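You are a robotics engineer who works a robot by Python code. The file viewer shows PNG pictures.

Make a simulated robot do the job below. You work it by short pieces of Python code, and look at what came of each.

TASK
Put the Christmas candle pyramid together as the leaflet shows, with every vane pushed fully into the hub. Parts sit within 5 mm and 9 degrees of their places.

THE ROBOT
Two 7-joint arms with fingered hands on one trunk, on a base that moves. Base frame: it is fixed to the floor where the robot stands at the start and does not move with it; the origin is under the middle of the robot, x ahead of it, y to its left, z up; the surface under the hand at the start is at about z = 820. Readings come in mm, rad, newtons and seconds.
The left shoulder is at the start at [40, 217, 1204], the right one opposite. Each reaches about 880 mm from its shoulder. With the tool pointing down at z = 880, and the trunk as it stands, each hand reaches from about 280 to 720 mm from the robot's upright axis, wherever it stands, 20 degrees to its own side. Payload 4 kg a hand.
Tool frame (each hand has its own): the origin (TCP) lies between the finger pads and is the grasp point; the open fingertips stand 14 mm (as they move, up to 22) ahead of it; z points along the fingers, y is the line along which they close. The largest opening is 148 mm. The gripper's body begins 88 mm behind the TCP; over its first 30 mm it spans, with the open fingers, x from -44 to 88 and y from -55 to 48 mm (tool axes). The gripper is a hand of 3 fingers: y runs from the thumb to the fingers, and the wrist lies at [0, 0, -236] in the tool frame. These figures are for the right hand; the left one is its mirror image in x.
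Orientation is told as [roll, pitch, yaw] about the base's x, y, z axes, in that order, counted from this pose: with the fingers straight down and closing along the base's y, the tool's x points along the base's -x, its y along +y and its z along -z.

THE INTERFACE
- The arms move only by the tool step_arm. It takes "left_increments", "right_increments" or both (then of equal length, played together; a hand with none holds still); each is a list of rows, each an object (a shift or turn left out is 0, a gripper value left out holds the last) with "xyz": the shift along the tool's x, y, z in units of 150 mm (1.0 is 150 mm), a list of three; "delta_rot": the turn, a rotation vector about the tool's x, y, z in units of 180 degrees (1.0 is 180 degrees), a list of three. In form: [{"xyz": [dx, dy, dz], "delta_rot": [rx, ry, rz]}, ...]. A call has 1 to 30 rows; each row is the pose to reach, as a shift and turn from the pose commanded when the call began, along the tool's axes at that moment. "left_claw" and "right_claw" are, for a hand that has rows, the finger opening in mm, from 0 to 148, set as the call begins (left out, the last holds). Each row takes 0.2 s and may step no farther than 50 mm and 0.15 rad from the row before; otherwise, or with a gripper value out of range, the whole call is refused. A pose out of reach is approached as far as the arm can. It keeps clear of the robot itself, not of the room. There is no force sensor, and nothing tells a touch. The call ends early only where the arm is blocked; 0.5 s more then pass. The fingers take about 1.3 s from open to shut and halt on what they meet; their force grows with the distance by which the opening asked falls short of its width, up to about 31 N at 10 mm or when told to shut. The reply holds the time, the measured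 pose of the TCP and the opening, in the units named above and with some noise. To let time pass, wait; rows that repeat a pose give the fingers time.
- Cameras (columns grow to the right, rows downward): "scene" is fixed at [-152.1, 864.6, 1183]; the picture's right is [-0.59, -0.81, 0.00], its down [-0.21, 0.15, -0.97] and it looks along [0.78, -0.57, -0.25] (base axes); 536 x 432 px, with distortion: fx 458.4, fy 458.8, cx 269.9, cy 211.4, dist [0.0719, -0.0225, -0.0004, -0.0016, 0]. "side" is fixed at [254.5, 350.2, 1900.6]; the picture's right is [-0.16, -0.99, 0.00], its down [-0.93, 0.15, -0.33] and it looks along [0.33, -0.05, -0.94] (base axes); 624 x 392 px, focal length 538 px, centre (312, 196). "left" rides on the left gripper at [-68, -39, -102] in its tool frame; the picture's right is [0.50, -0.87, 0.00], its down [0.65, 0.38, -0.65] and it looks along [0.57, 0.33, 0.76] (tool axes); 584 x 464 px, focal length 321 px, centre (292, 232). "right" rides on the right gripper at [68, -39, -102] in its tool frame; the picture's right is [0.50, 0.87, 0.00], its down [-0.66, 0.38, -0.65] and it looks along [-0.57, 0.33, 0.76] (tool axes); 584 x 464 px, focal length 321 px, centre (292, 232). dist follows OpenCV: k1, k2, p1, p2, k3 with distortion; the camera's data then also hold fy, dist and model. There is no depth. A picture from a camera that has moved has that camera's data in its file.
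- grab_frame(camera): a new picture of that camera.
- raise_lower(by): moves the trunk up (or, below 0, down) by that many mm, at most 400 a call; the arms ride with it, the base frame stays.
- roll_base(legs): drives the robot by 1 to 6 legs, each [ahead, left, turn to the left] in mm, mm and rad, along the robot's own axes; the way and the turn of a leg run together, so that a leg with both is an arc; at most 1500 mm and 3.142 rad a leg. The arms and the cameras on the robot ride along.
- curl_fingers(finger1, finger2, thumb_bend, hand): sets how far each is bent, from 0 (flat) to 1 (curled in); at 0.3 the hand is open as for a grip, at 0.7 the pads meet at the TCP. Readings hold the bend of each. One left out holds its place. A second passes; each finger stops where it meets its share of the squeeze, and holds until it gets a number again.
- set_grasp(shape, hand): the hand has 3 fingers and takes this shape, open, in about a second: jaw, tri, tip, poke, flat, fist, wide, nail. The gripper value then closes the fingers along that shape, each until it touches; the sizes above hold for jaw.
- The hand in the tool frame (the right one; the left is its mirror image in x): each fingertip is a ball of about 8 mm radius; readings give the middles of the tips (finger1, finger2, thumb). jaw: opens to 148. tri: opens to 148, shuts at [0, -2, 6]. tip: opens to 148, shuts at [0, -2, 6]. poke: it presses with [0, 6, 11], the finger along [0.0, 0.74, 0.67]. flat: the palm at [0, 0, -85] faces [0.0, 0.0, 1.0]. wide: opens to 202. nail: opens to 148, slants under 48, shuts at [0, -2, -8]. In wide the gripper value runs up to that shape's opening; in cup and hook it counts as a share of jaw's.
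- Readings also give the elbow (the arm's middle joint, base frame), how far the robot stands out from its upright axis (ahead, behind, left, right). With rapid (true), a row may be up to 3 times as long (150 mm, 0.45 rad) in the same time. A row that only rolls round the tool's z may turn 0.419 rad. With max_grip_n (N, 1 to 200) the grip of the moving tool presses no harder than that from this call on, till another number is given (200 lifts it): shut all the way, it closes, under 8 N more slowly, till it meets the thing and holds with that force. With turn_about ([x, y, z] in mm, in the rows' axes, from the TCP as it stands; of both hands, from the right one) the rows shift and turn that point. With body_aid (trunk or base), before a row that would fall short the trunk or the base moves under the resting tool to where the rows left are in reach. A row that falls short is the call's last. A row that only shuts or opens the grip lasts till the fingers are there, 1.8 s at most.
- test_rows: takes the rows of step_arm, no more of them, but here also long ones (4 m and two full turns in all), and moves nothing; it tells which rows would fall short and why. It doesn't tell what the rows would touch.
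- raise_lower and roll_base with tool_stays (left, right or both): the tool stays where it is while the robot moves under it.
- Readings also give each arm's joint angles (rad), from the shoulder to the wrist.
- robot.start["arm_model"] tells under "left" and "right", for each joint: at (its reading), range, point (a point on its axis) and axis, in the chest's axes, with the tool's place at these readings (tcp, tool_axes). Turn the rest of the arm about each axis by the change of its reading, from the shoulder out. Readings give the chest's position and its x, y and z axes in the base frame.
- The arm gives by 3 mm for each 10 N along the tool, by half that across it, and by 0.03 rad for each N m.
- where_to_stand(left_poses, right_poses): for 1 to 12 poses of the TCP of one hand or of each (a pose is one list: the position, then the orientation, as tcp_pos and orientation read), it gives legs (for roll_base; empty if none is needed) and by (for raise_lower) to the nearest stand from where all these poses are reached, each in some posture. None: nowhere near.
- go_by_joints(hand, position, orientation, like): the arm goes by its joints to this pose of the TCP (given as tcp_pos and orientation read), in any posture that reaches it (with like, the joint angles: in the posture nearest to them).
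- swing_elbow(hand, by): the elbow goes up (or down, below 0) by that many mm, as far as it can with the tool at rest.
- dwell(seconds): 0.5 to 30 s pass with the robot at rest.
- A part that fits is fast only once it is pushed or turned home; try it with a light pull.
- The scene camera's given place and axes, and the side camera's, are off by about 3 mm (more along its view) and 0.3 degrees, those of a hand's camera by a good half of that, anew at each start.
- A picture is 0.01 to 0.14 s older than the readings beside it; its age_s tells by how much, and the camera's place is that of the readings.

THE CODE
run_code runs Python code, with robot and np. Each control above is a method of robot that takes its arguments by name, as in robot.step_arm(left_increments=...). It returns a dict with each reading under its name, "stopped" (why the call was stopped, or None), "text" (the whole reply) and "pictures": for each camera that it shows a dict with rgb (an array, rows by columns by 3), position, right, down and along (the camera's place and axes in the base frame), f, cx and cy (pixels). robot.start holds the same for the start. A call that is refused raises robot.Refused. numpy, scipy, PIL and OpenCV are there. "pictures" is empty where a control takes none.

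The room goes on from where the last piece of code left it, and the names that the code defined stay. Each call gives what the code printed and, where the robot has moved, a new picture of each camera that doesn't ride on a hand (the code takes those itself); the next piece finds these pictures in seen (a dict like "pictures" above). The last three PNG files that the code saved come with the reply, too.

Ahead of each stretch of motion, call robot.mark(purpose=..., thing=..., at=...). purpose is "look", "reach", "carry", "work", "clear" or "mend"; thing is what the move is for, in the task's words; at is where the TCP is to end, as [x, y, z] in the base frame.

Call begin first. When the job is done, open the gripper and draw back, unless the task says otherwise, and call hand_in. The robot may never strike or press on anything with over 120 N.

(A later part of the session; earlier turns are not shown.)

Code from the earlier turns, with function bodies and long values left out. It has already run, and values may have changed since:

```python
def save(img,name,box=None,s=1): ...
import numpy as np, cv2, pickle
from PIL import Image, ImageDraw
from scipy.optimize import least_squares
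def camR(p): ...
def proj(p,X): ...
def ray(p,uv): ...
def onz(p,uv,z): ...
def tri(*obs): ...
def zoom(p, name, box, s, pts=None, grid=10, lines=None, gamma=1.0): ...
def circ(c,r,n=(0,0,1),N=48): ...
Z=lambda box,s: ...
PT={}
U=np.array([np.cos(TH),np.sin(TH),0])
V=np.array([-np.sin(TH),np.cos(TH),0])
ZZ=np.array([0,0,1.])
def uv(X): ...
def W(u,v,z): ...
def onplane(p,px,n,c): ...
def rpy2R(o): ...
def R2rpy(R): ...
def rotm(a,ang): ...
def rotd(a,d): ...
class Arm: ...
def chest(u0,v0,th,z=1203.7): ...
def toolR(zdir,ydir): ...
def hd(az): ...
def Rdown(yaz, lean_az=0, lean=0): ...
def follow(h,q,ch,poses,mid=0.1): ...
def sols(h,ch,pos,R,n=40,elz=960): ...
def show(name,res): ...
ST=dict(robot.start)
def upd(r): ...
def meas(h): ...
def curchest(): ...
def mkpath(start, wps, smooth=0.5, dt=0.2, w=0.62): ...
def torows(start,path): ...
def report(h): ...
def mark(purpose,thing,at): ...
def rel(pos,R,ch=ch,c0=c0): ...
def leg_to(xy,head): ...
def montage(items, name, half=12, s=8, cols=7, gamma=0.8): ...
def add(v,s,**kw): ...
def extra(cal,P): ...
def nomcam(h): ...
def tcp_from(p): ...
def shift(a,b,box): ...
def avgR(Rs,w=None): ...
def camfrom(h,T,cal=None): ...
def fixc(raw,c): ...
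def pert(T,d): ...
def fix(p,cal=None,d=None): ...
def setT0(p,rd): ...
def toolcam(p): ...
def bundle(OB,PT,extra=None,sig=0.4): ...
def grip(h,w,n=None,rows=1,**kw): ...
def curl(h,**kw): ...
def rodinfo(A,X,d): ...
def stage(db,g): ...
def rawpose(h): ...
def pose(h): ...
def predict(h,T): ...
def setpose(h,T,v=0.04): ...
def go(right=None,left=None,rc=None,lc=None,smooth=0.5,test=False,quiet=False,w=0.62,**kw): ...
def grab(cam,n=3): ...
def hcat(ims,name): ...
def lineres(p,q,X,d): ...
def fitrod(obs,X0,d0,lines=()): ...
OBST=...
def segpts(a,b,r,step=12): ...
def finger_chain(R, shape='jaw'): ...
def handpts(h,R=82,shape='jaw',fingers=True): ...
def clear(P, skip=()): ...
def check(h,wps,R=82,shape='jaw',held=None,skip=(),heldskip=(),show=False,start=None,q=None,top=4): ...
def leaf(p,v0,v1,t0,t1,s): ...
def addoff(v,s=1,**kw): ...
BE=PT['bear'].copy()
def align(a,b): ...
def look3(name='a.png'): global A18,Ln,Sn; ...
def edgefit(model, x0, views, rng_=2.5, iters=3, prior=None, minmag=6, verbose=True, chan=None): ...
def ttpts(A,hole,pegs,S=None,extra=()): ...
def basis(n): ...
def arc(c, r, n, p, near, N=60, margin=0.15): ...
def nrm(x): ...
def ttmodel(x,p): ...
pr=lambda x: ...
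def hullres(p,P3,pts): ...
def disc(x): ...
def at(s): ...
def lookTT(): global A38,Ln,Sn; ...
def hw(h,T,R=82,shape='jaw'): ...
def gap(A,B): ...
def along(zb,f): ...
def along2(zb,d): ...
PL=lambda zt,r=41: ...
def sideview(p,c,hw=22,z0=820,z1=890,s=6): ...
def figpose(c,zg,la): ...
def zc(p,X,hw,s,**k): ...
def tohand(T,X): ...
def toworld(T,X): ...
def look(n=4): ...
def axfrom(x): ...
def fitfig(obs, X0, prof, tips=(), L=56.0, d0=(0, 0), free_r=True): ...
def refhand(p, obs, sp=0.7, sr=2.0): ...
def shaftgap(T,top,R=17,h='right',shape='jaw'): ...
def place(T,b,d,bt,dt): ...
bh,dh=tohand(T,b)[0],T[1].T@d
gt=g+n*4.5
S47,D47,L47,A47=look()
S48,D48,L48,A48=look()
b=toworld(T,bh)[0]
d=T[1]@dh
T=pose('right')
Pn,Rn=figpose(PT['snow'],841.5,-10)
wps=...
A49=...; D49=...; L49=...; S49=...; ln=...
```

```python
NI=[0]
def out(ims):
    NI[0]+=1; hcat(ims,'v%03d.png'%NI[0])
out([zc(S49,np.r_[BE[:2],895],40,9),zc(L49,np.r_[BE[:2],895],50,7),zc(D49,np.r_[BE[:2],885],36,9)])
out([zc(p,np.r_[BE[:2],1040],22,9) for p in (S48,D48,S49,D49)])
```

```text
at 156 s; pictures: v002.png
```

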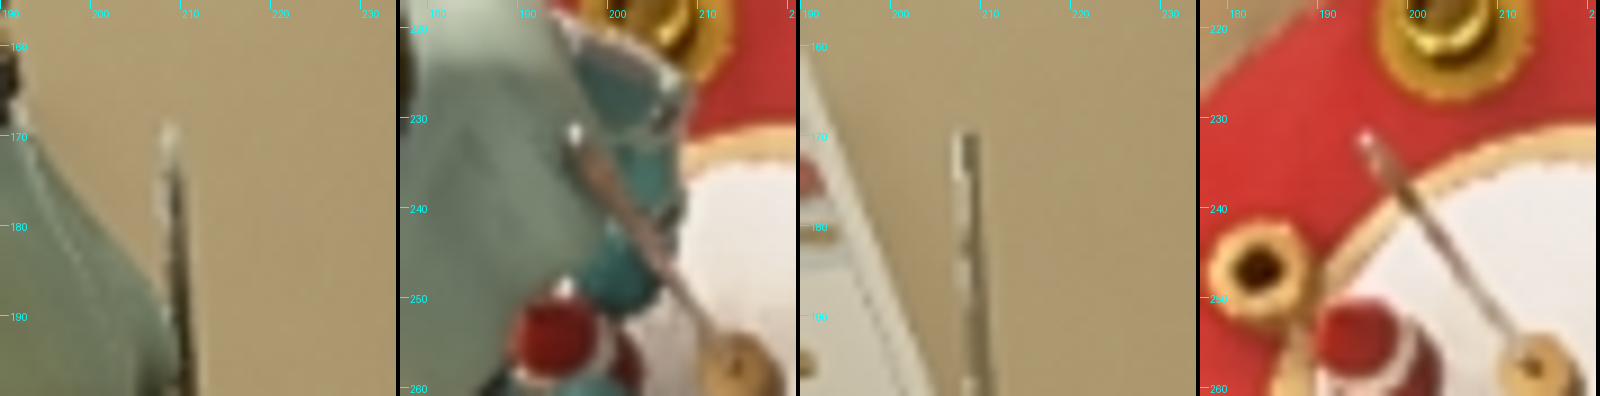

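View /workdir/runs/start0/v001.png

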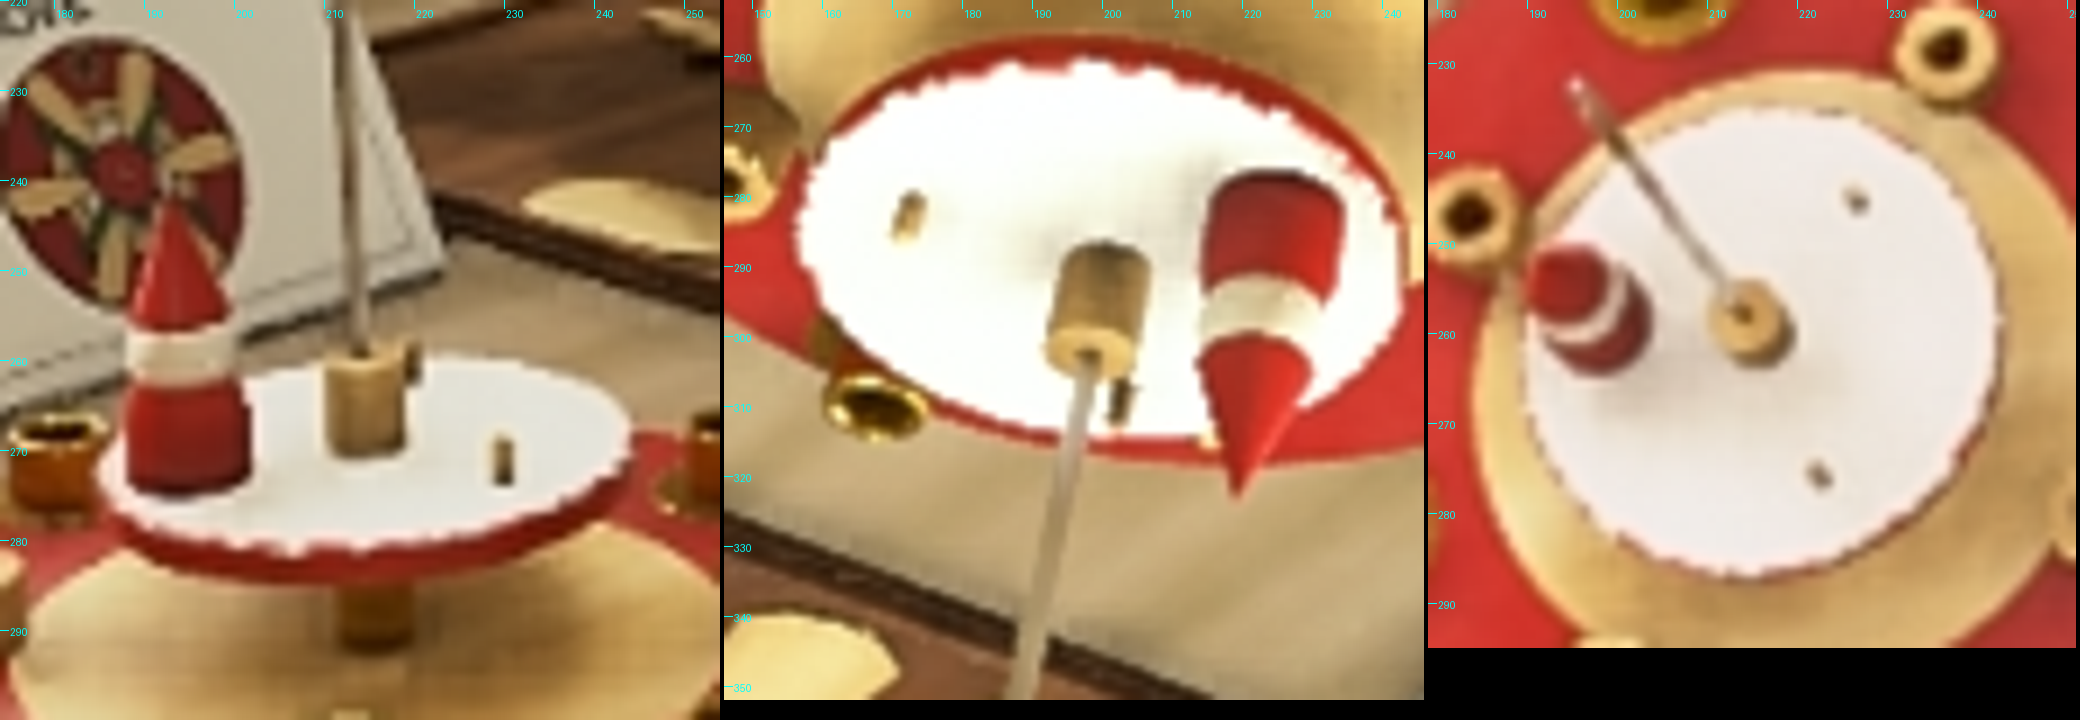

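```python
t48,r=tri((S48,(208.8,169.5)),(D48,(196.5,231.7))); print(uv(t48),r,shaftgap(A48['T'],t48))
t49,r=tri((S49,(208.2,169.7)),(D49,(195.5,232.5))); print(uv(t49),r)
for z in (990,1000,1020,1040): 
    X=BE+(t48-BE)*(z-BE[2])/(t48[2]-BE[2]); print(z,tohand(A48['T'],X)[0].round(1))
```

```text
[ 608.47  375.35 1051.43] [-0.24 -0.07  0.22  0.11] (np.float64(-1.9), array([   0.,   34., -101.,   16.]), np.float64(1010.0))
[ 607.78  377.27 1051.42] [-0.24 -0.07  0.22  0.11]
990 [  0.5  47.1 -78.1]
1000 [  0.5  48.4 -88. ]
1020 [   0.6   51.1 -107.8]
1040 [   0.6   53.8 -127.7]
at 156 s; pictures: none, as the robot has not moved
```

```python
import time
def out(ims):
    time.sleep(0.15); NI[0]+=1; hcat(ims,'v%03d.png'%NI[0])
c=onz(A49,(286.6,182),877); print(uv(c),uv(PT['snow'])); c=(c+PT['snow'])/2
Pn,Rn=figpose(c,839.5,-10)
go(right=[(Pn,Rn,70)],rc=33.5)
A50=grab('right',3)
ln=[circ(np.r_[c[:2],838],12.7),circ(np.r_[c[:2],877],5.2),np.array([np.r_[c[:2],826],np.r_[c[:2],877]])]
out([zoom(A50,None,(220,130,370,330),4,lines=ln)]); print(ST['right_fingertips'])
```

```text
[707.28  79.66 877.  ] [707.64  78.83 876.28]
right uv [709.66  79.25 845.37] xyz [676.49 228.61 845.37] z [-0.21  0.03 -0.98] y [-0.96  0.17  0.21] w 34.3 q [ 1.27  1.04 -1.83  1.4  -1.81  1.33  0.72] el [ 601. -118. 1225.] t 157.9
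  raw miss [1.39 0.31 0.01] rot deg [-0.19  0.21 -0.17] rows 7
[[20.8, 11.8, 6.1], [-21.2, 12.3, 6.6], [0.8, -24.4, 6.0]]
at 158 s; pictures: scene, side, v003.png
```

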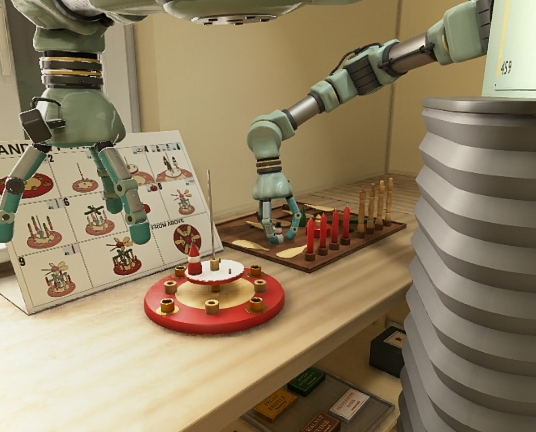

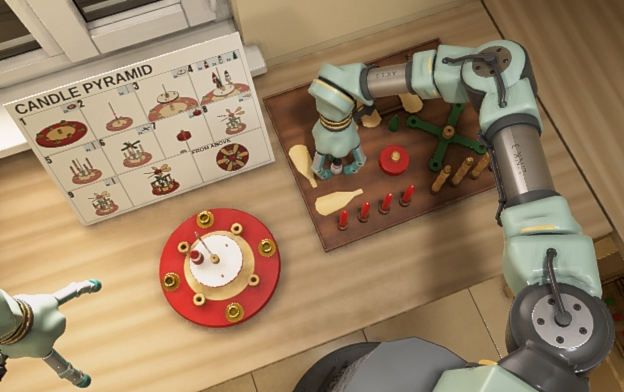

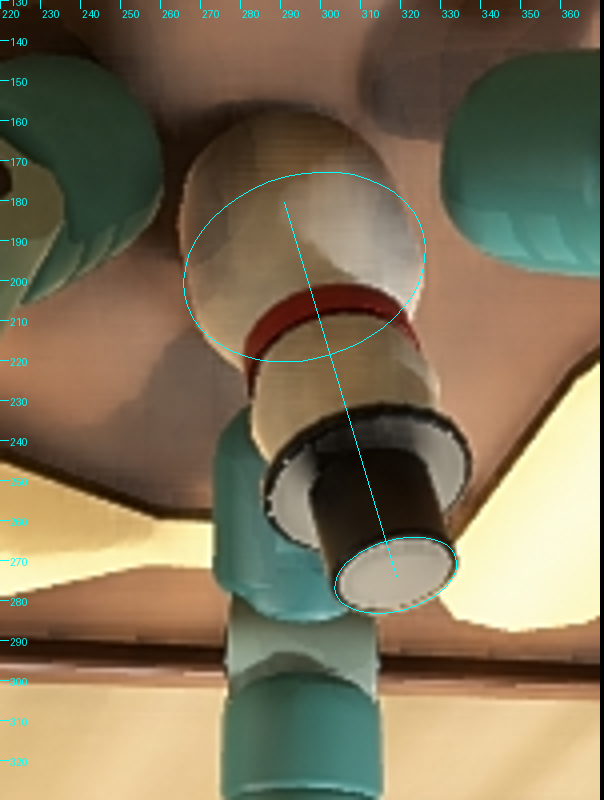

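```python
b0=np.r_[c[:2],825.5]
ln=[circ(b0+h*ZZ,r) for h,r in ((0,11),(5,12.4),(11,12.7),(17,11.8),(42.5,9.3),(51.5,5.2))]
out([zoom(A50,None,(250,140,350,300),6,lines=ln),zc(A49,b0+25*ZZ,50,9,lines=ln)])
Tg=pose('right')
grip('right',19,4)
A51=grab('right',3)
mark('carry','snowman figure',PT['g303']+[0,0,15])
go(right=[(Tg[0]+[0,0,25],Tg[1],80)],smooth=0.3)
A52=grab('right',3)
out([zoom(p,None,(250,140,350,300),5) for p in (A50,A51,A52)]); print(ST['right_fingertips'])
```

```text
right width 24.4 tips [[15.6, 9.0, 4.6], [-16.1, 8.4, 5.0], [0.1, -17.9, 4.8]] bend [0.65, 0.65, 0.64] t 158.9
right uv [709.64  79.22 870.86] xyz [676.48 228.58 870.86] z [-0.21  0.03 -0.98] y [-0.96  0.17  0.21] w 22.8 q [ 1.32  1.07 -1.83  1.46 -1.83  1.38  0.73] el [ 600. -124. 1238.] t 160.1
  raw miss [-0.04 -0.05  1.02] rot deg [-0.06  0.01 -0.05] rows 4
[[15.6, 9.0, 4.6], [-16.7, 10.2, 4.7], [0.1, -17.9, 4.8]]
at 160 s; pictures: scene, side, v004.png, v005.png
```

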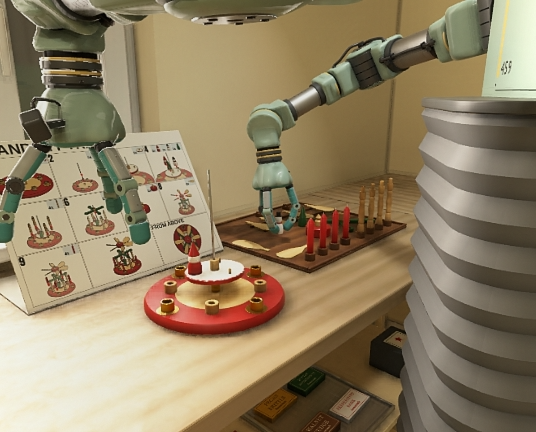

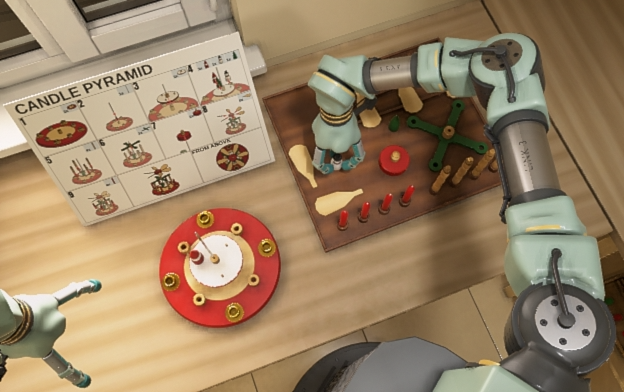

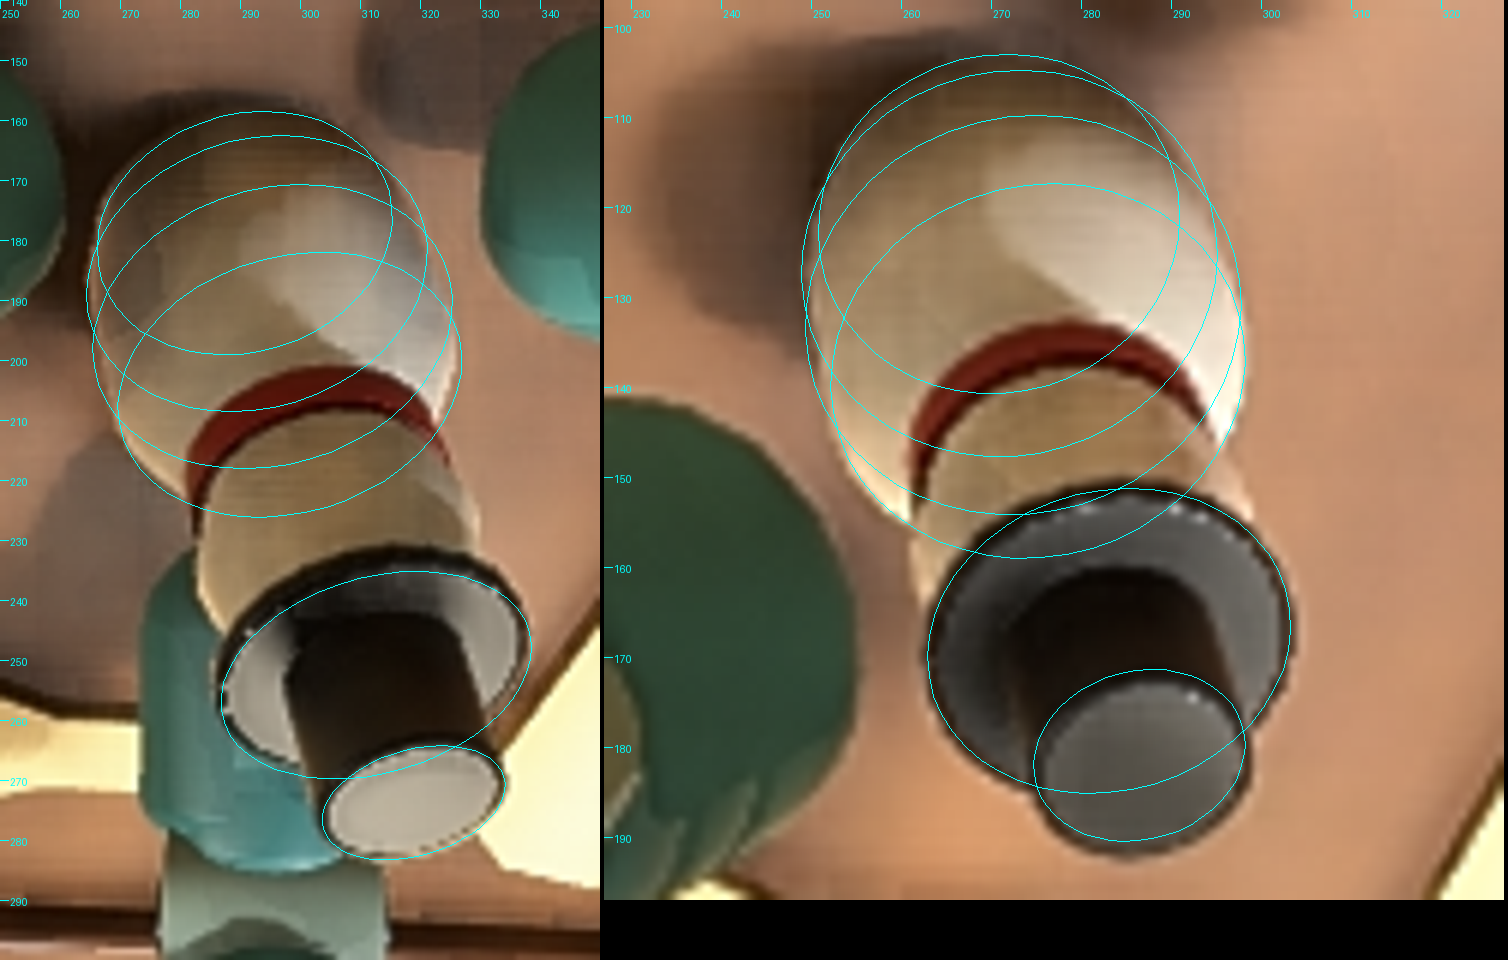

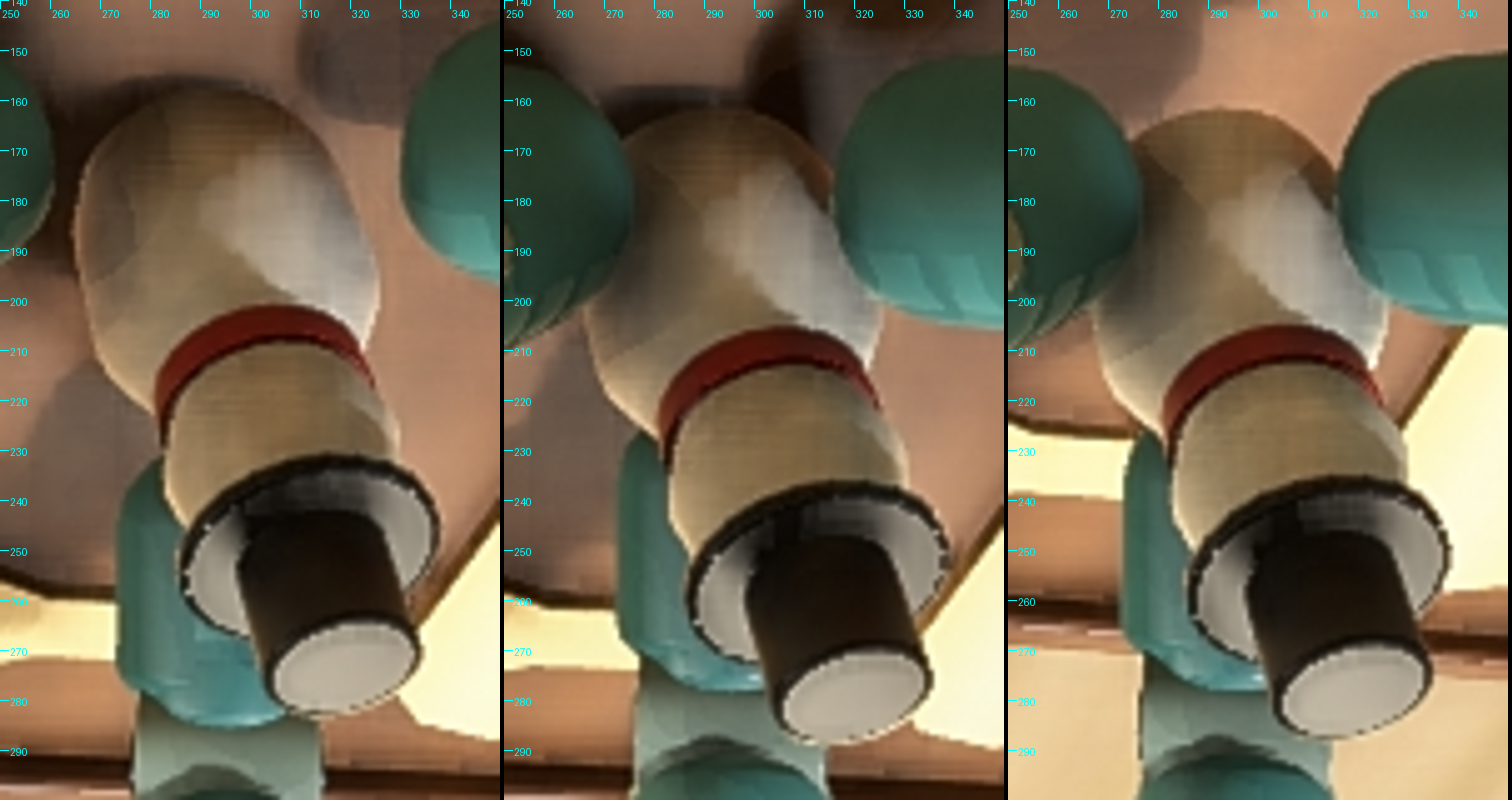

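```python
for k,o in {'g189':[(D49,(222.5,275.7)),(L49,(172.3,282.8)),(S49,(229.9,271.2))],'g303':[(D49,(226.6,245.2)),(L49,(202.6,309)),(S49,(219.8,260.3))]}.items():
    X,r=tri(*o); PT[k]=X; d=uv(X-BE); print(k,uv(X),r.round(2),np.hypot(d[0],d[1]).round(1),np.degrees(np.arctan2(d[1],d[0])).round(1))
g=PT['g303']; del OBST['snow']
P1,R1=figpose(g,885+10+14,-57)
T=pose('right')
held=[(*tohand(Tg,np.r_[c[:2],z])[0],12) for z in (837,850,865)]
wps=[(T[0]+[0,0,55],T[1],150),(W(690,200,945),Rdown(145,-35,12),240),(P1+[0,0,25]+hd(-57)*45,R1,220),(P1+[0,0,8]+hd(-57)*4,R1,100),(P1,R1,50)]
check('right',wps,R=19,held=held,show=True,top=6)
if go(right=wps,test=True):
    go(right=wps)
    S53,D53,L53,A53=look()
    T=pose('right'); X=toworld(T,[0,0,5])[0]
    out([zc(S53,X,32,10),zc(L53,X,45,7),zoom(A53,None,(240,110,360,300),4)])
```

```text
g189 [564.6  373.18 882.55] [ 0.05  0.08 -0.05  0.15 -0.14  0.18] 34.1 -175.4
g303 [618.88 347.22 880.15] [ 0.12  0.15 -0.18  0.41 -0.42  0.52] 35.1 -54.7
0 [ 1.32  1.06 -1.81  1.45 -1.84  1.4   0.72] 0.0 [ 606. -124. 1236.]
4 [ 1.39  1.03 -1.72  1.56 -1.89  1.52  1.03] 0.0 [ 613. -113. 1251.]
8 [ 1.35  0.82 -1.62  1.63 -2.    1.47  1.81] 0.0 [ 630.  -36. 1232.]
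12 [ 1.3   0.63 -1.61  1.6  -2.09  1.43  2.15] 0.0 [ 628.   28. 1209.]
14 [ 1.29  0.62 -1.61  1.59 -2.1   1.42  2.16] 0.0 [ 627.   33. 1206.]
clear: [(('hand', 'table_tt'), -3, 14), (('hand', 'shaft'), -3, 14), (('held', 'table_tt'), -2, 14), (('held', 'shaft'), 11, 14), (('hand', 'fs'), 17, 14), (('hand', 'table'), 28, 0)] q [ 1.29  0.62 -1.61  1.59 -2.1   1.42  2.16] err 0.0
15 rows: ok
right uv [617.31 346.79 914.21] xyz [529.27 470.34 914.21] z [-0.11  0.18 -0.98] y [-0.54  0.82  0.21] w 22.7 q [ 1.32  0.63 -1.65  1.62 -2.08  1.38  2.2 ] el [ 624.   32. 1216.] t 164.1
  raw miss [-2.27  0.63 -0.67] rot deg [ 0.13 -0.37  0.28] rows 15
at 164 s; pictures: scene, side, v006.png
```

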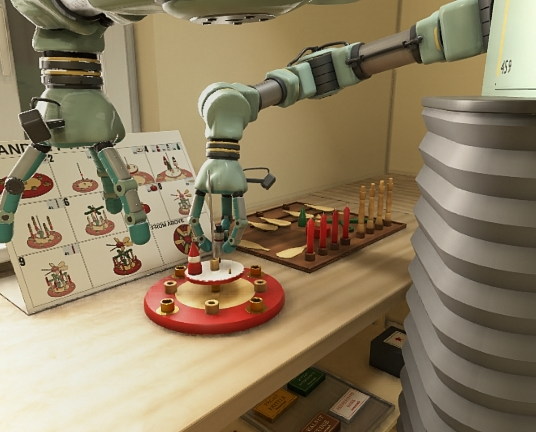

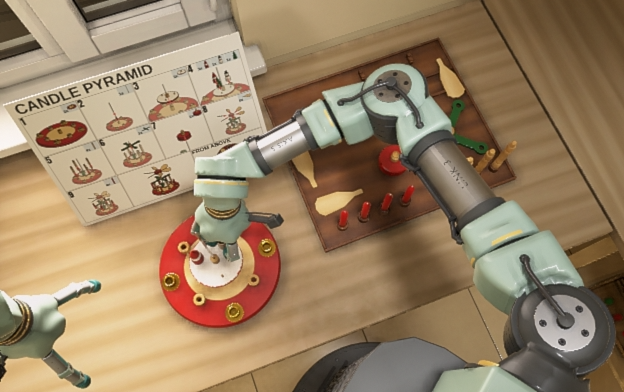

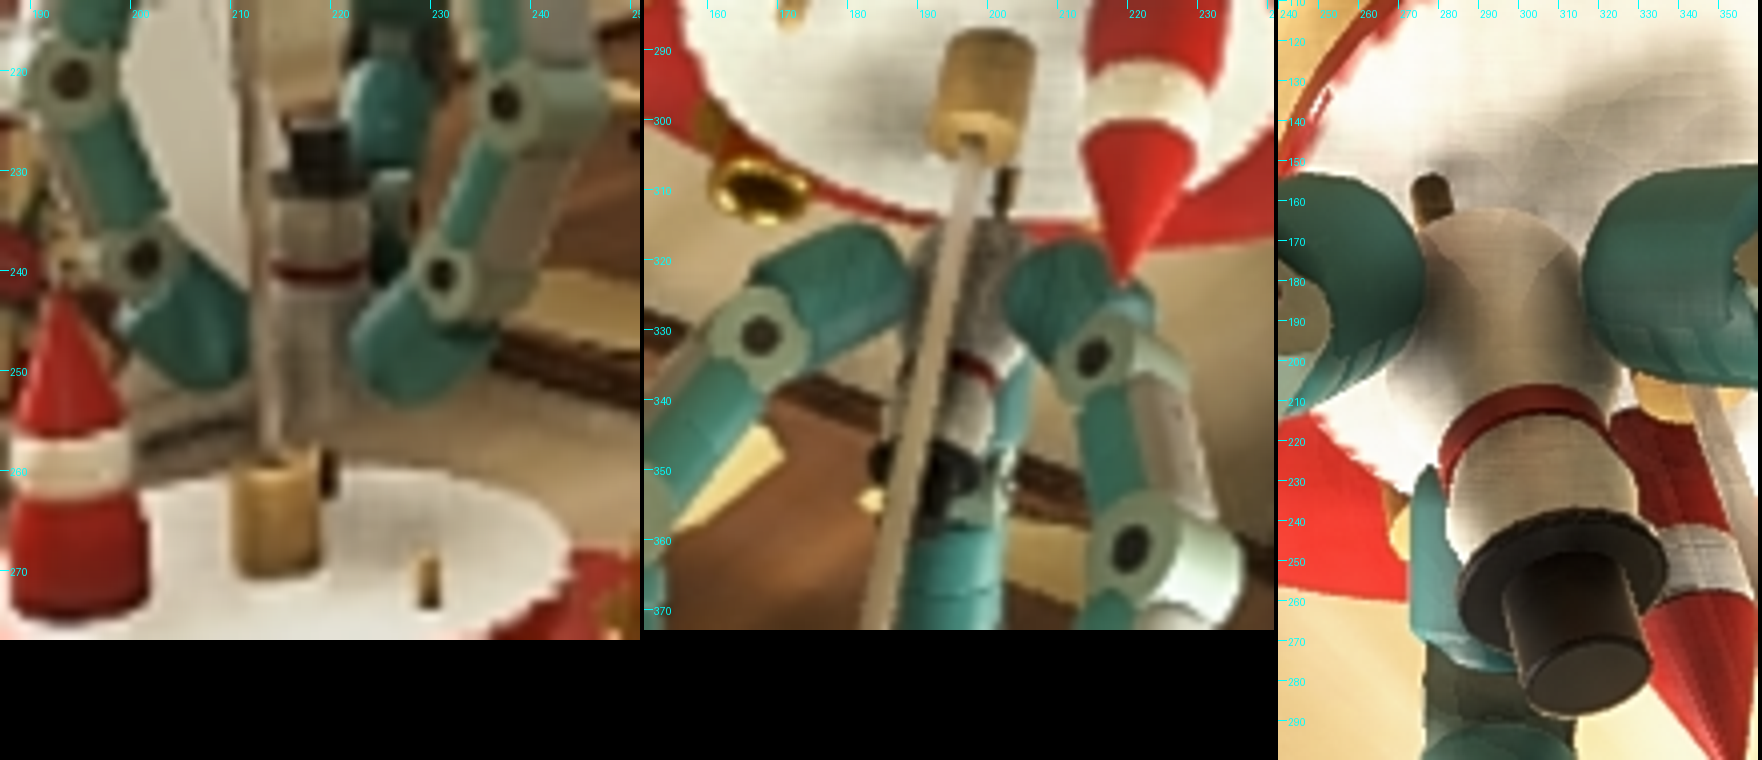

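```python
stip,r=tri((S53,(193.2,242)),(L53,(219.2,323.3))); print(uv(stip),r)
TOP=t49; n=(TOP-BE)/np.linalg.norm(TOP-BE)
out([zoom(A53,None,(255,140,385,320),6,pts=[stip,g-4.5*n]),zoom(S53,None,(205,220,235,268),20)])
```

```text
[617.53 405.86 931.17] [ 0.09 -0.14  0.06 -0.08]
at 164 s; pictures: v007.png
```

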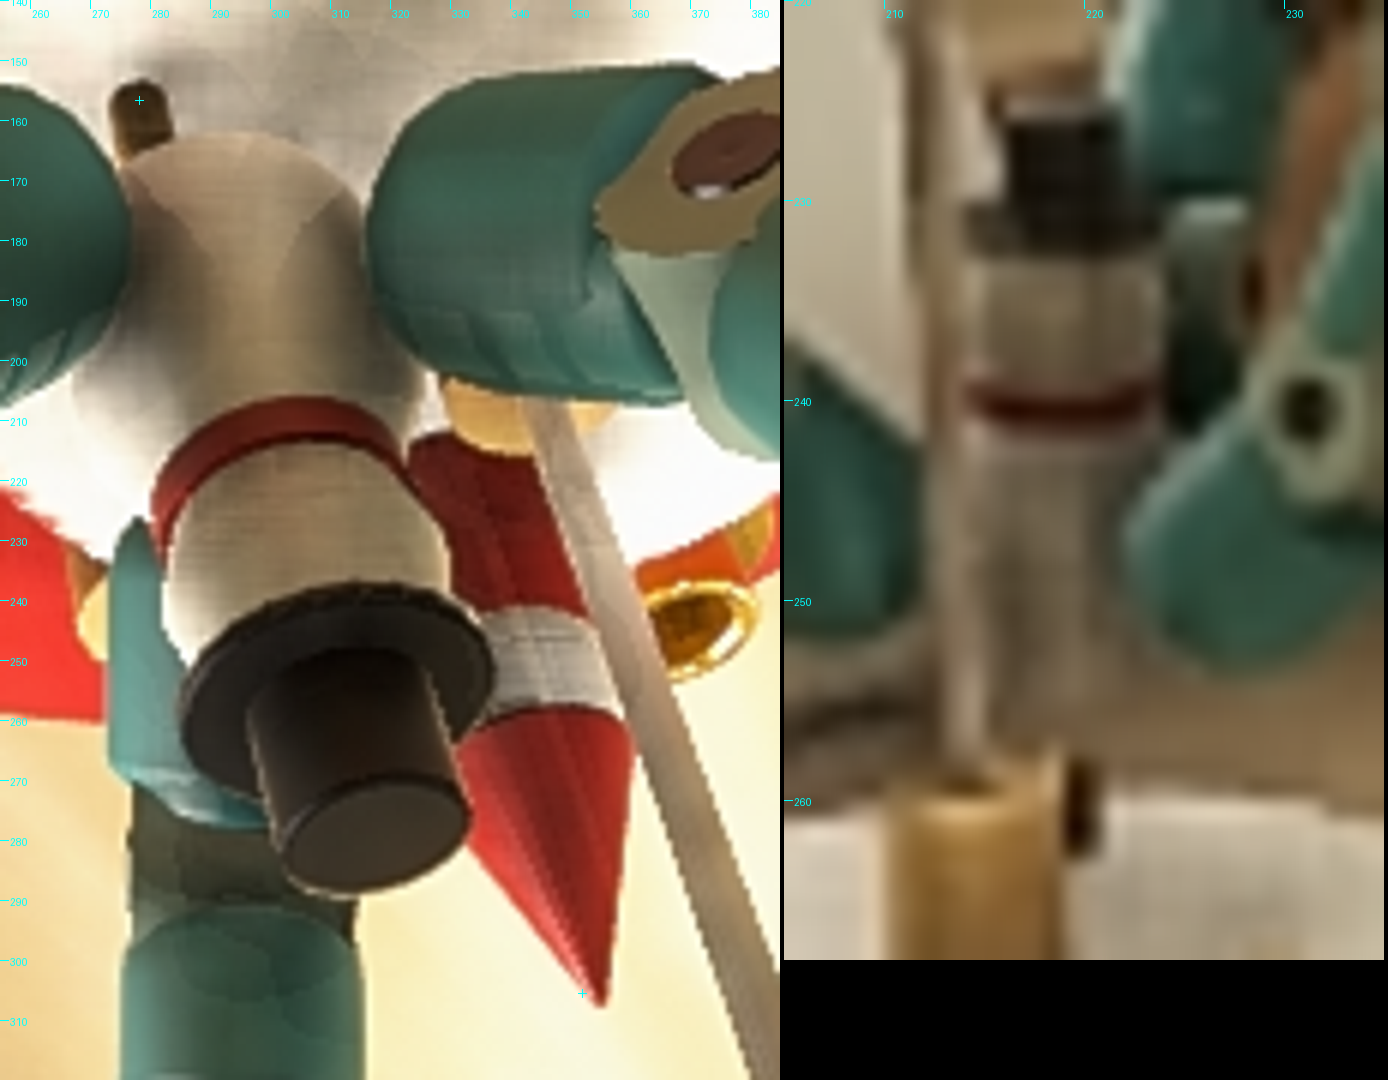

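```python
def solve(unk,res,show=True,fs=1.5):
    # unk: name -> (start, prior sd or None); res(v) -> list of residual arrays (in sd units)
    ks=list(unk); sz=[np.size(unk[k][0]) for k in ks]; ix=np.r_[0,np.cumsum(sz)]; x0=np.concatenate([np.ravel(unk[k][0]).astype(float) for k in ks])
    un=lambda x:{k:(x[ix[i]:ix[i+1]] if sz[i]>1 else x[ix[i]]) for i,k in enumerate(ks)}
    def f(x):
        v=un(x); r=[np.ravel(a) for a in res(v)]
        for k in ks:
            if unk[k][1] is not None: r.append(np.ravel((v[k]-np.array(unk[k][0]))/np.array(unk[k][1])))
        return np.concatenate(r)
    s=least_squares(f,x0,loss='soft_l1',f_scale=fs,x_scale='jac'); v=un(s.x)
    sd=un(np.sqrt(np.diag(np.linalg.pinv(s.jac.T@s.jac))))
    if show:
        print('res',' | '.join(str(np.ravel(a).round(1)) for a in res(v)))
        print({k:(np.round(v[k],2).tolist() if k[0]=='d' or np.size(v[k])!=3 else uv(v[k]).round(2).tolist(),np.round(sd[k],2).tolist()) for k in ks})
    return v
DH=(np.zeros(6),[.7,.7,.7,2,2,2])
def ax2(t): d=t[0]/100*U+t[1]/100*V+ZZ; return d/np.linalg.norm(d)
def pr(p,X,q,s=0.4): return (proj(p,X)[0]-np.array(q,float))/s
def hl(p,b,d,prof,pts,s=0.4): return hullres(p,np.vstack([circ(b+d*h,r,d,60) for h,r in prof]),np.array(pts,float))/s
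PSN=[(0,11.4),(5,12.3),(11,12.6),(17,11.8)]
def res(v):
    A=fix(A53,None,v['d']); d=ax2(v['t']); b=v['b']; g=v['g']
    return [hl(A,b,d,PSN,[(277,167.5),(283,163.8),(294,161.8),(304,164),(311,169),(315,175),(266.8,203),(326,204)]),pr(A,b+51.5*d,(316.8,279.3)),
      pr(S53,b+51.5*d,(218.9,225.4)),pr(S53,b+27*d,(218.9,239.3))[:1],
      pr(A,g-4.5*n,(278.1,157.6)),pr(D49,g,(226.6,245.2)),pr(L53,g,(202.6,309)),pr(S53,g,(219.8,260.3)),
      pr(A,v['s'],(355.2,307.8)),pr(S53,v['s'],(193.2,242)),pr(L53,v['s'],(219.2,323.3))]
v=solve({'d':DH,'b':(np.r_[g[:2],895],None),'t':([0,0],None),'g':(g,None),'s':(stip,None)},res)
```

```text
res [-1.   0.8  1.1  0.4 -0.6 -2.  -4.2 -0.3] | [ 0.1 -0.2] | [-0.3  0.8] | [0.1] | [ 0.1 -0.1] | [0.3 0.2] | [-0.   1.2] | [-1.1  1.1] | [-0.1 -0. ] | [-0.5 -0.9] | [-0.4 -0.5]
{'d': ([-0.05, -0.46, 0.16, -0.05, 0.15, -0.14], [0.4, 0.61, 0.55, 1.99, 1.98, 1.97]), 'b': ([616.8, 349.23, 895.51], [0.43, 0.5, 0.54]), 't': ([-0.15, -1.17], [0.53, 1.05]), 'g': ([618.97, 347.2, 880.24], [0.4, 0.43, 0.56]), 's': ([616.58, 407.22, 932.13], [0.43, 0.52, 0.4])}
at 164 s; pictures: none, as the robot has not moved
```

```python
T=fix(A53,None,v['d'])['T']; setpose('right',T,0.1); b=v['b']; d=ax2(v['t']); g=v['g']; gt=g+4.5*n
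bh,dh=tohand(T,b)[0],T[1].T@d
dt=ax2([2,-2])
T1=place(T,b,d,gt+3*ZZ,dt); T2=(T1[0]-(3+9+3)*ZZ,T1[1]); print(shaftgap(T1,TOP,19))
go(right=[(*T1,22),(*T2,12)],smooth=0.3)
S54,D54,L54,A54=look()
T=A54['T']; b=toworld(T,bh)[0]; d=T[1]@dh; print(uv(b),uv(d*100),ST['right_fingertips'])
ln=[circ(b,11.4,d),circ(b+51.5*d,5.3,d)]
out([zc(S54,np.r_[BE[:2],895],40,9,lines=ln),zc(L54,b+15*ZZ,40,7,lines=ln),zoom(A54,None,(250,130,370,310),4,lines=ln)])
```

```text
(np.float64(7.3), array([   0.,   34., -101.,   16.]), np.float64(1013.0))
right uv [620.25 343.79 892.02] xyz [532.78 468.03 892.02] z [-0.13  0.18 -0.97] y [-0.53  0.82  0.23] w 23.1 q [ 1.27  0.63 -1.64  1.57 -2.06  1.34  2.15] el [ 622.   29. 1198.] t 166.3
  raw miss [ 0.64 -0.89  1.03] rot deg [ 0.02  0.17 -0.01] rows 10
[619.45 346.83 873.2 ] [ 2.15 -2.02 99.96] [[14.6, 8.7, 5.6], [-16.7, 10.2, 4.7], [0.6, -17.1, 5.6]]
at 166 s; pictures: scene, side, v008.png
```

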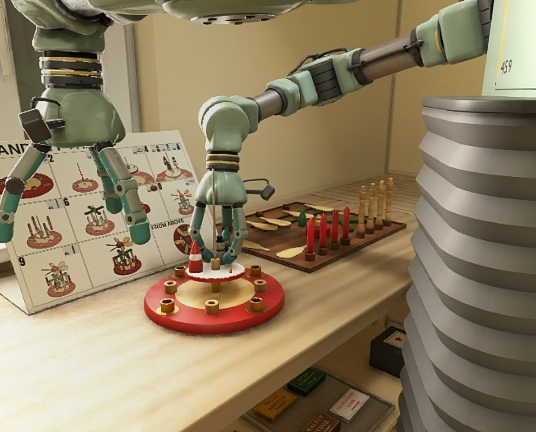

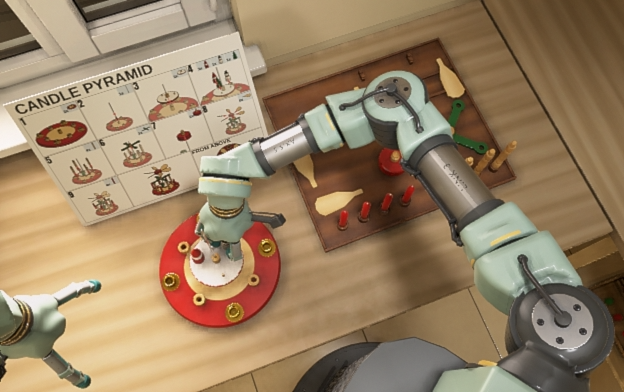

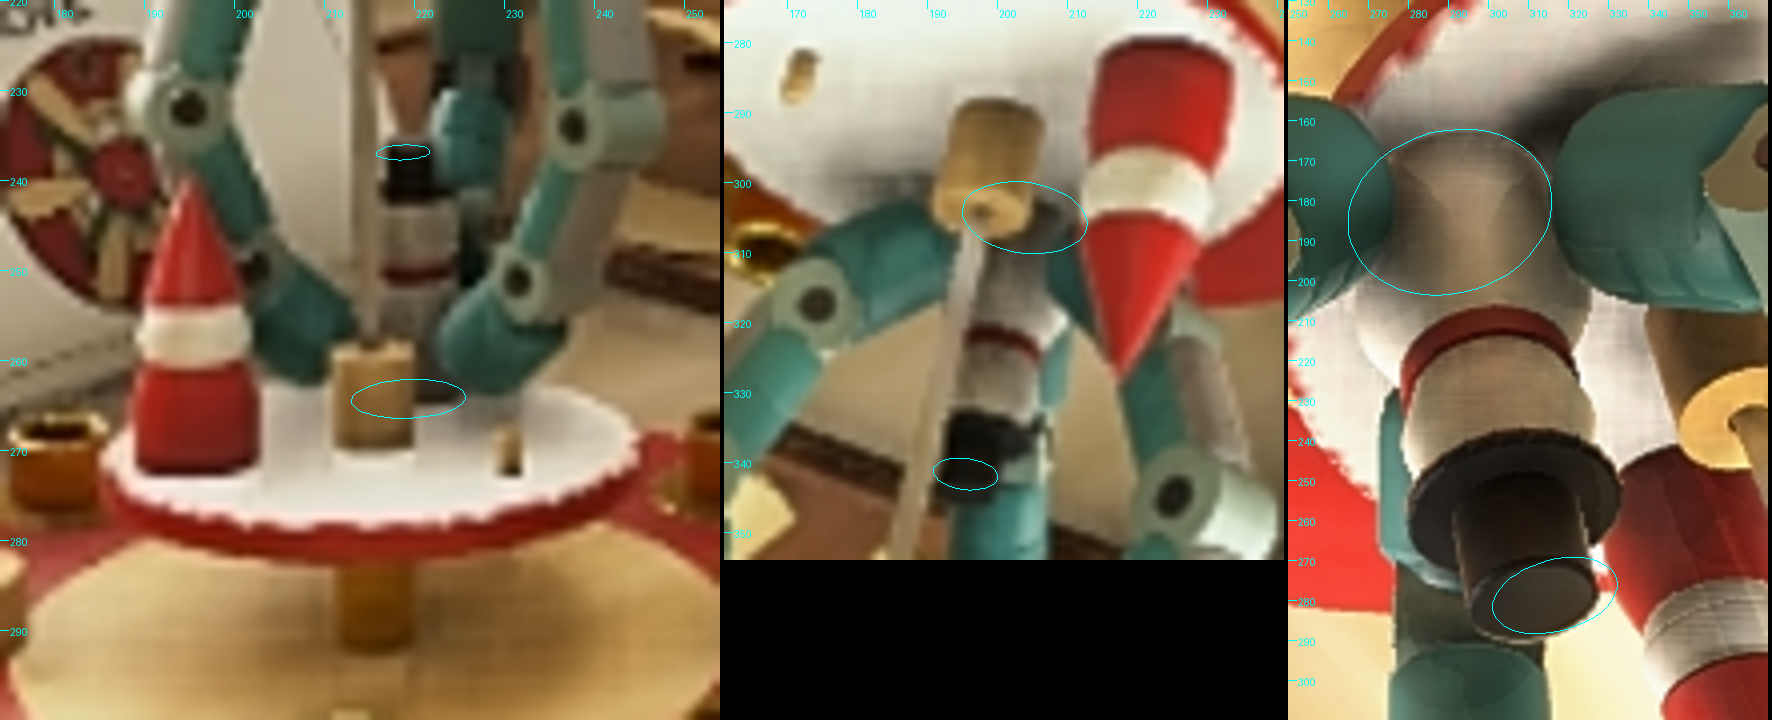

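```python
T=pose('right'); OBST['fn']=(619.5,346.5,12.7,928)
Pt,Rt=figpose(PT['tree'],839.5,100)
wps=[(T[0]+48*ZZ+10*hd(-57),T[1],90),(W(660,280,975),Rdown(130,-50,12),200),(W(720,100,985),Rdown(205,25,6),260),(Pt+[0,0,120],Rt,260),(Pt+[0,0,55],Rt,150)]
check('right',wps,R=25,show=True,top=7)
if go(right=wps,test=True):
    mark('clear','snowman figure',wps[0][0]); grip('right',34)
    mark('reach','tree figure',Pt); go(right=wps)
    S55,D55,L55,A55=look()
    c=PT['tree']; ln=[circ(np.r_[c[:2],826],12),circ(np.r_[c[:2],838],11),np.array([np.r_[c[:2],826],np.r_[c[:2],881]])]
    out([zc(S55,np.r_[BE[:2],895],40,9),zc(L55,np.r_[BE[:2],895],50,7),zc(D55,np.r_[BE[:2],885],36,9)])
    out([zc(A55,np.r_[c[:2],850],60,7,lines=ln,gamma=0.6),Image.fromarray(A55['rgb'])])
```

```text
0 [ 1.27  0.62 -1.64  1.55 -2.05  1.35  2.14] 0.0 [ 624.   32. 1199.]
4 [ 1.4   0.73 -1.64  1.63 -1.99  1.46  2.  ] 0.0 [ 632.   -4. 1241.]
8 [ 1.5   0.88 -1.73  1.63 -1.91  1.54  1.37] 0.0 [ 629.  -54. 1270.]
12 [ 1.56  0.97 -1.81  1.62 -1.93  1.61  0.76] 0.0 [ 621.  -89. 1284.]
16 [ 1.61  1.08 -1.88  1.63 -2.    1.66  0.17] 0.0 [ 609. -126. 1292.]
20 [ 1.63  1.17 -1.93  1.63 -2.08  1.7  -0.41] 0.0 [ 594. -156. 1293.]
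24 [ 1.63  1.27 -1.94  1.63 -2.19  1.69 -0.97] 0.0 [ 574. -190. 1289.]
28 [ 1.47  1.32 -1.9   1.58 -2.22  1.52 -1.25] 0.0 [ 564. -203. 1271.]
30 [ 1.38  1.29 -1.87  1.55 -2.21  1.46 -1.22] 0.0 [ 567. -197. 1261.]
clear: [(('hand', 'table_tt'), -9, 0), (('hand', 'fn'), 0, 2), (('hand', 'tree'), 2, 30), (('hand', 'shaft'), 2, 0), (('hand', 'base'), 8, 0), (('hand', 'fs'), 18, 0), (('hand', 'cross'), 30, 30)] q [ 1.38  1.29 -1.87  1.55 -2.21  1.46 -1.22] err 0.0
31 rows: ok
right width 33.9 tips [[21.3, 11.8, 6.1], [-22.4, 13.4, 5.8], [0.5, -23.5, 4.9]] bend [0.61, 0.61, 0.6] t 167.7
right uv [755.39 -74.48 901.99] xyz [753.91  88.15 901.99] z [ 0.03 -0.21 -0.98] y [ 0.17 -0.96  0.21] w 34.5 q [ 1.65  1.28 -2.21  1.57 -2.11  1.37 -1.16] el [ 573. -191. 1281.] t 175.5
  raw miss [-0.27  0.94  1.62] rot deg [-0.2   0.16 -0.07] rows 31
at 175 s; pictures: scene, side, v010.png
```

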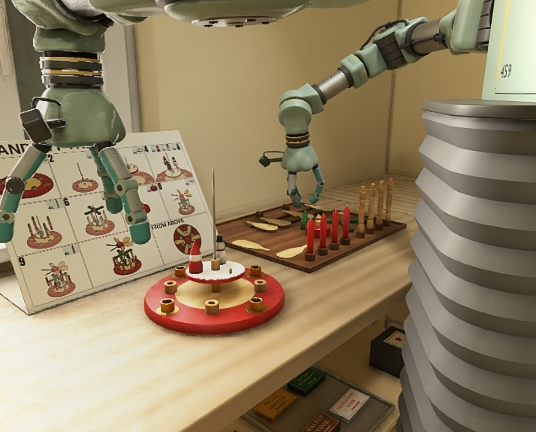

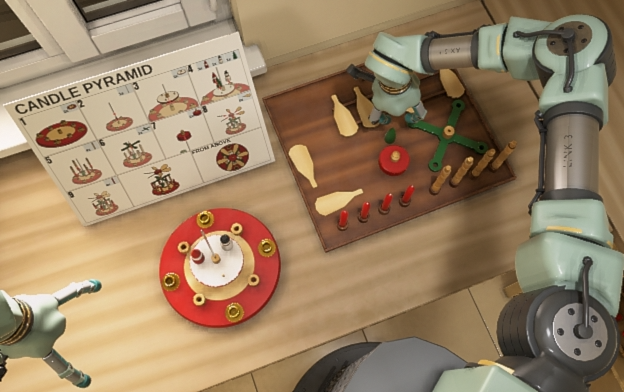

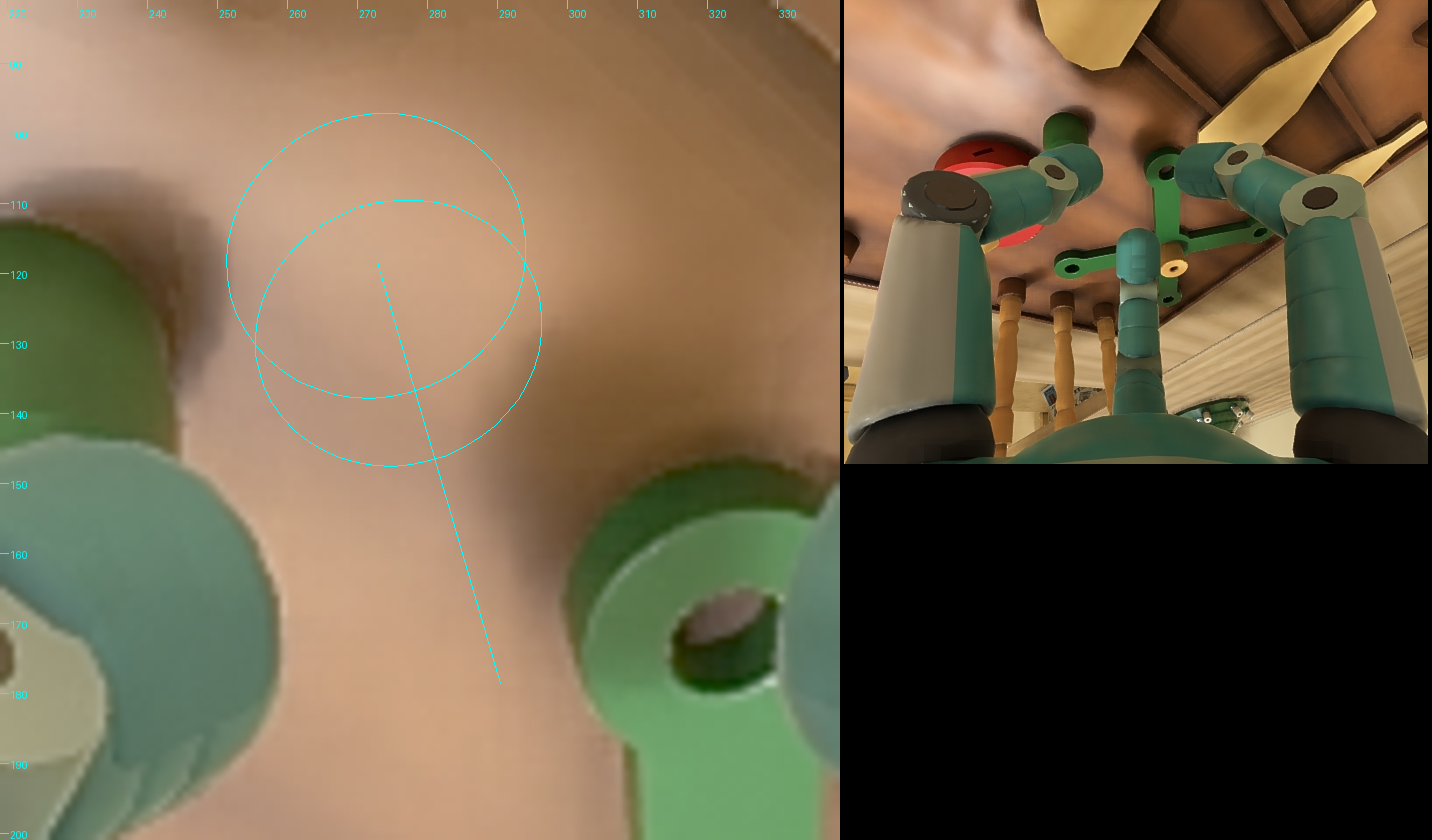

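```python
X=np.r_[c[:2],850]
out([zc(p,X,36,6,gamma=0.7) for p in (D49,D53,D54,D55)])
out([zc(p,X,26,8,gamma=0.7) for p in (S49,S53,S54,S55)])
print(ST['text'][:600] if 'text' in ST else ST.keys())
```

```text
time: 175.5
left_tcp_pos: [390.1, 722.5, 1029.5]
left_orientation: [-0.004, -0.004, 3.007]
left_width: 146.7
left_shape: jaw
left_bend: [0.3, 0.3, 0.31]
left_fingertips: [[-71.0, 41.1, 6.5], [70.8, 40.2, 5.8], [0.6, -82.0, 5.8]]
left_joint angles: [1.504, 0.36, -1.511, 1.197, -2.271, 1.927, 0.827]
left_elbow: [108.6, 694.6, 1267.2]
right_tcp_pos: [753.9, 88.8, 902.2]
right_orientation: [0.214, -0.003, -2.753]
right_width: 34.5
right_shape: jaw
right_bend: [0.61, 0.61, 0.6]
right_fingertips: [[21.3, 11.8, 6.1], [-22.3, 12.4, 5.7], [0.2, -25.3, 5.5]]
right_joint angles: [1.651, 1.276, -2.208, 1.
at 175 s; pictures: v011.png, v012.png
```

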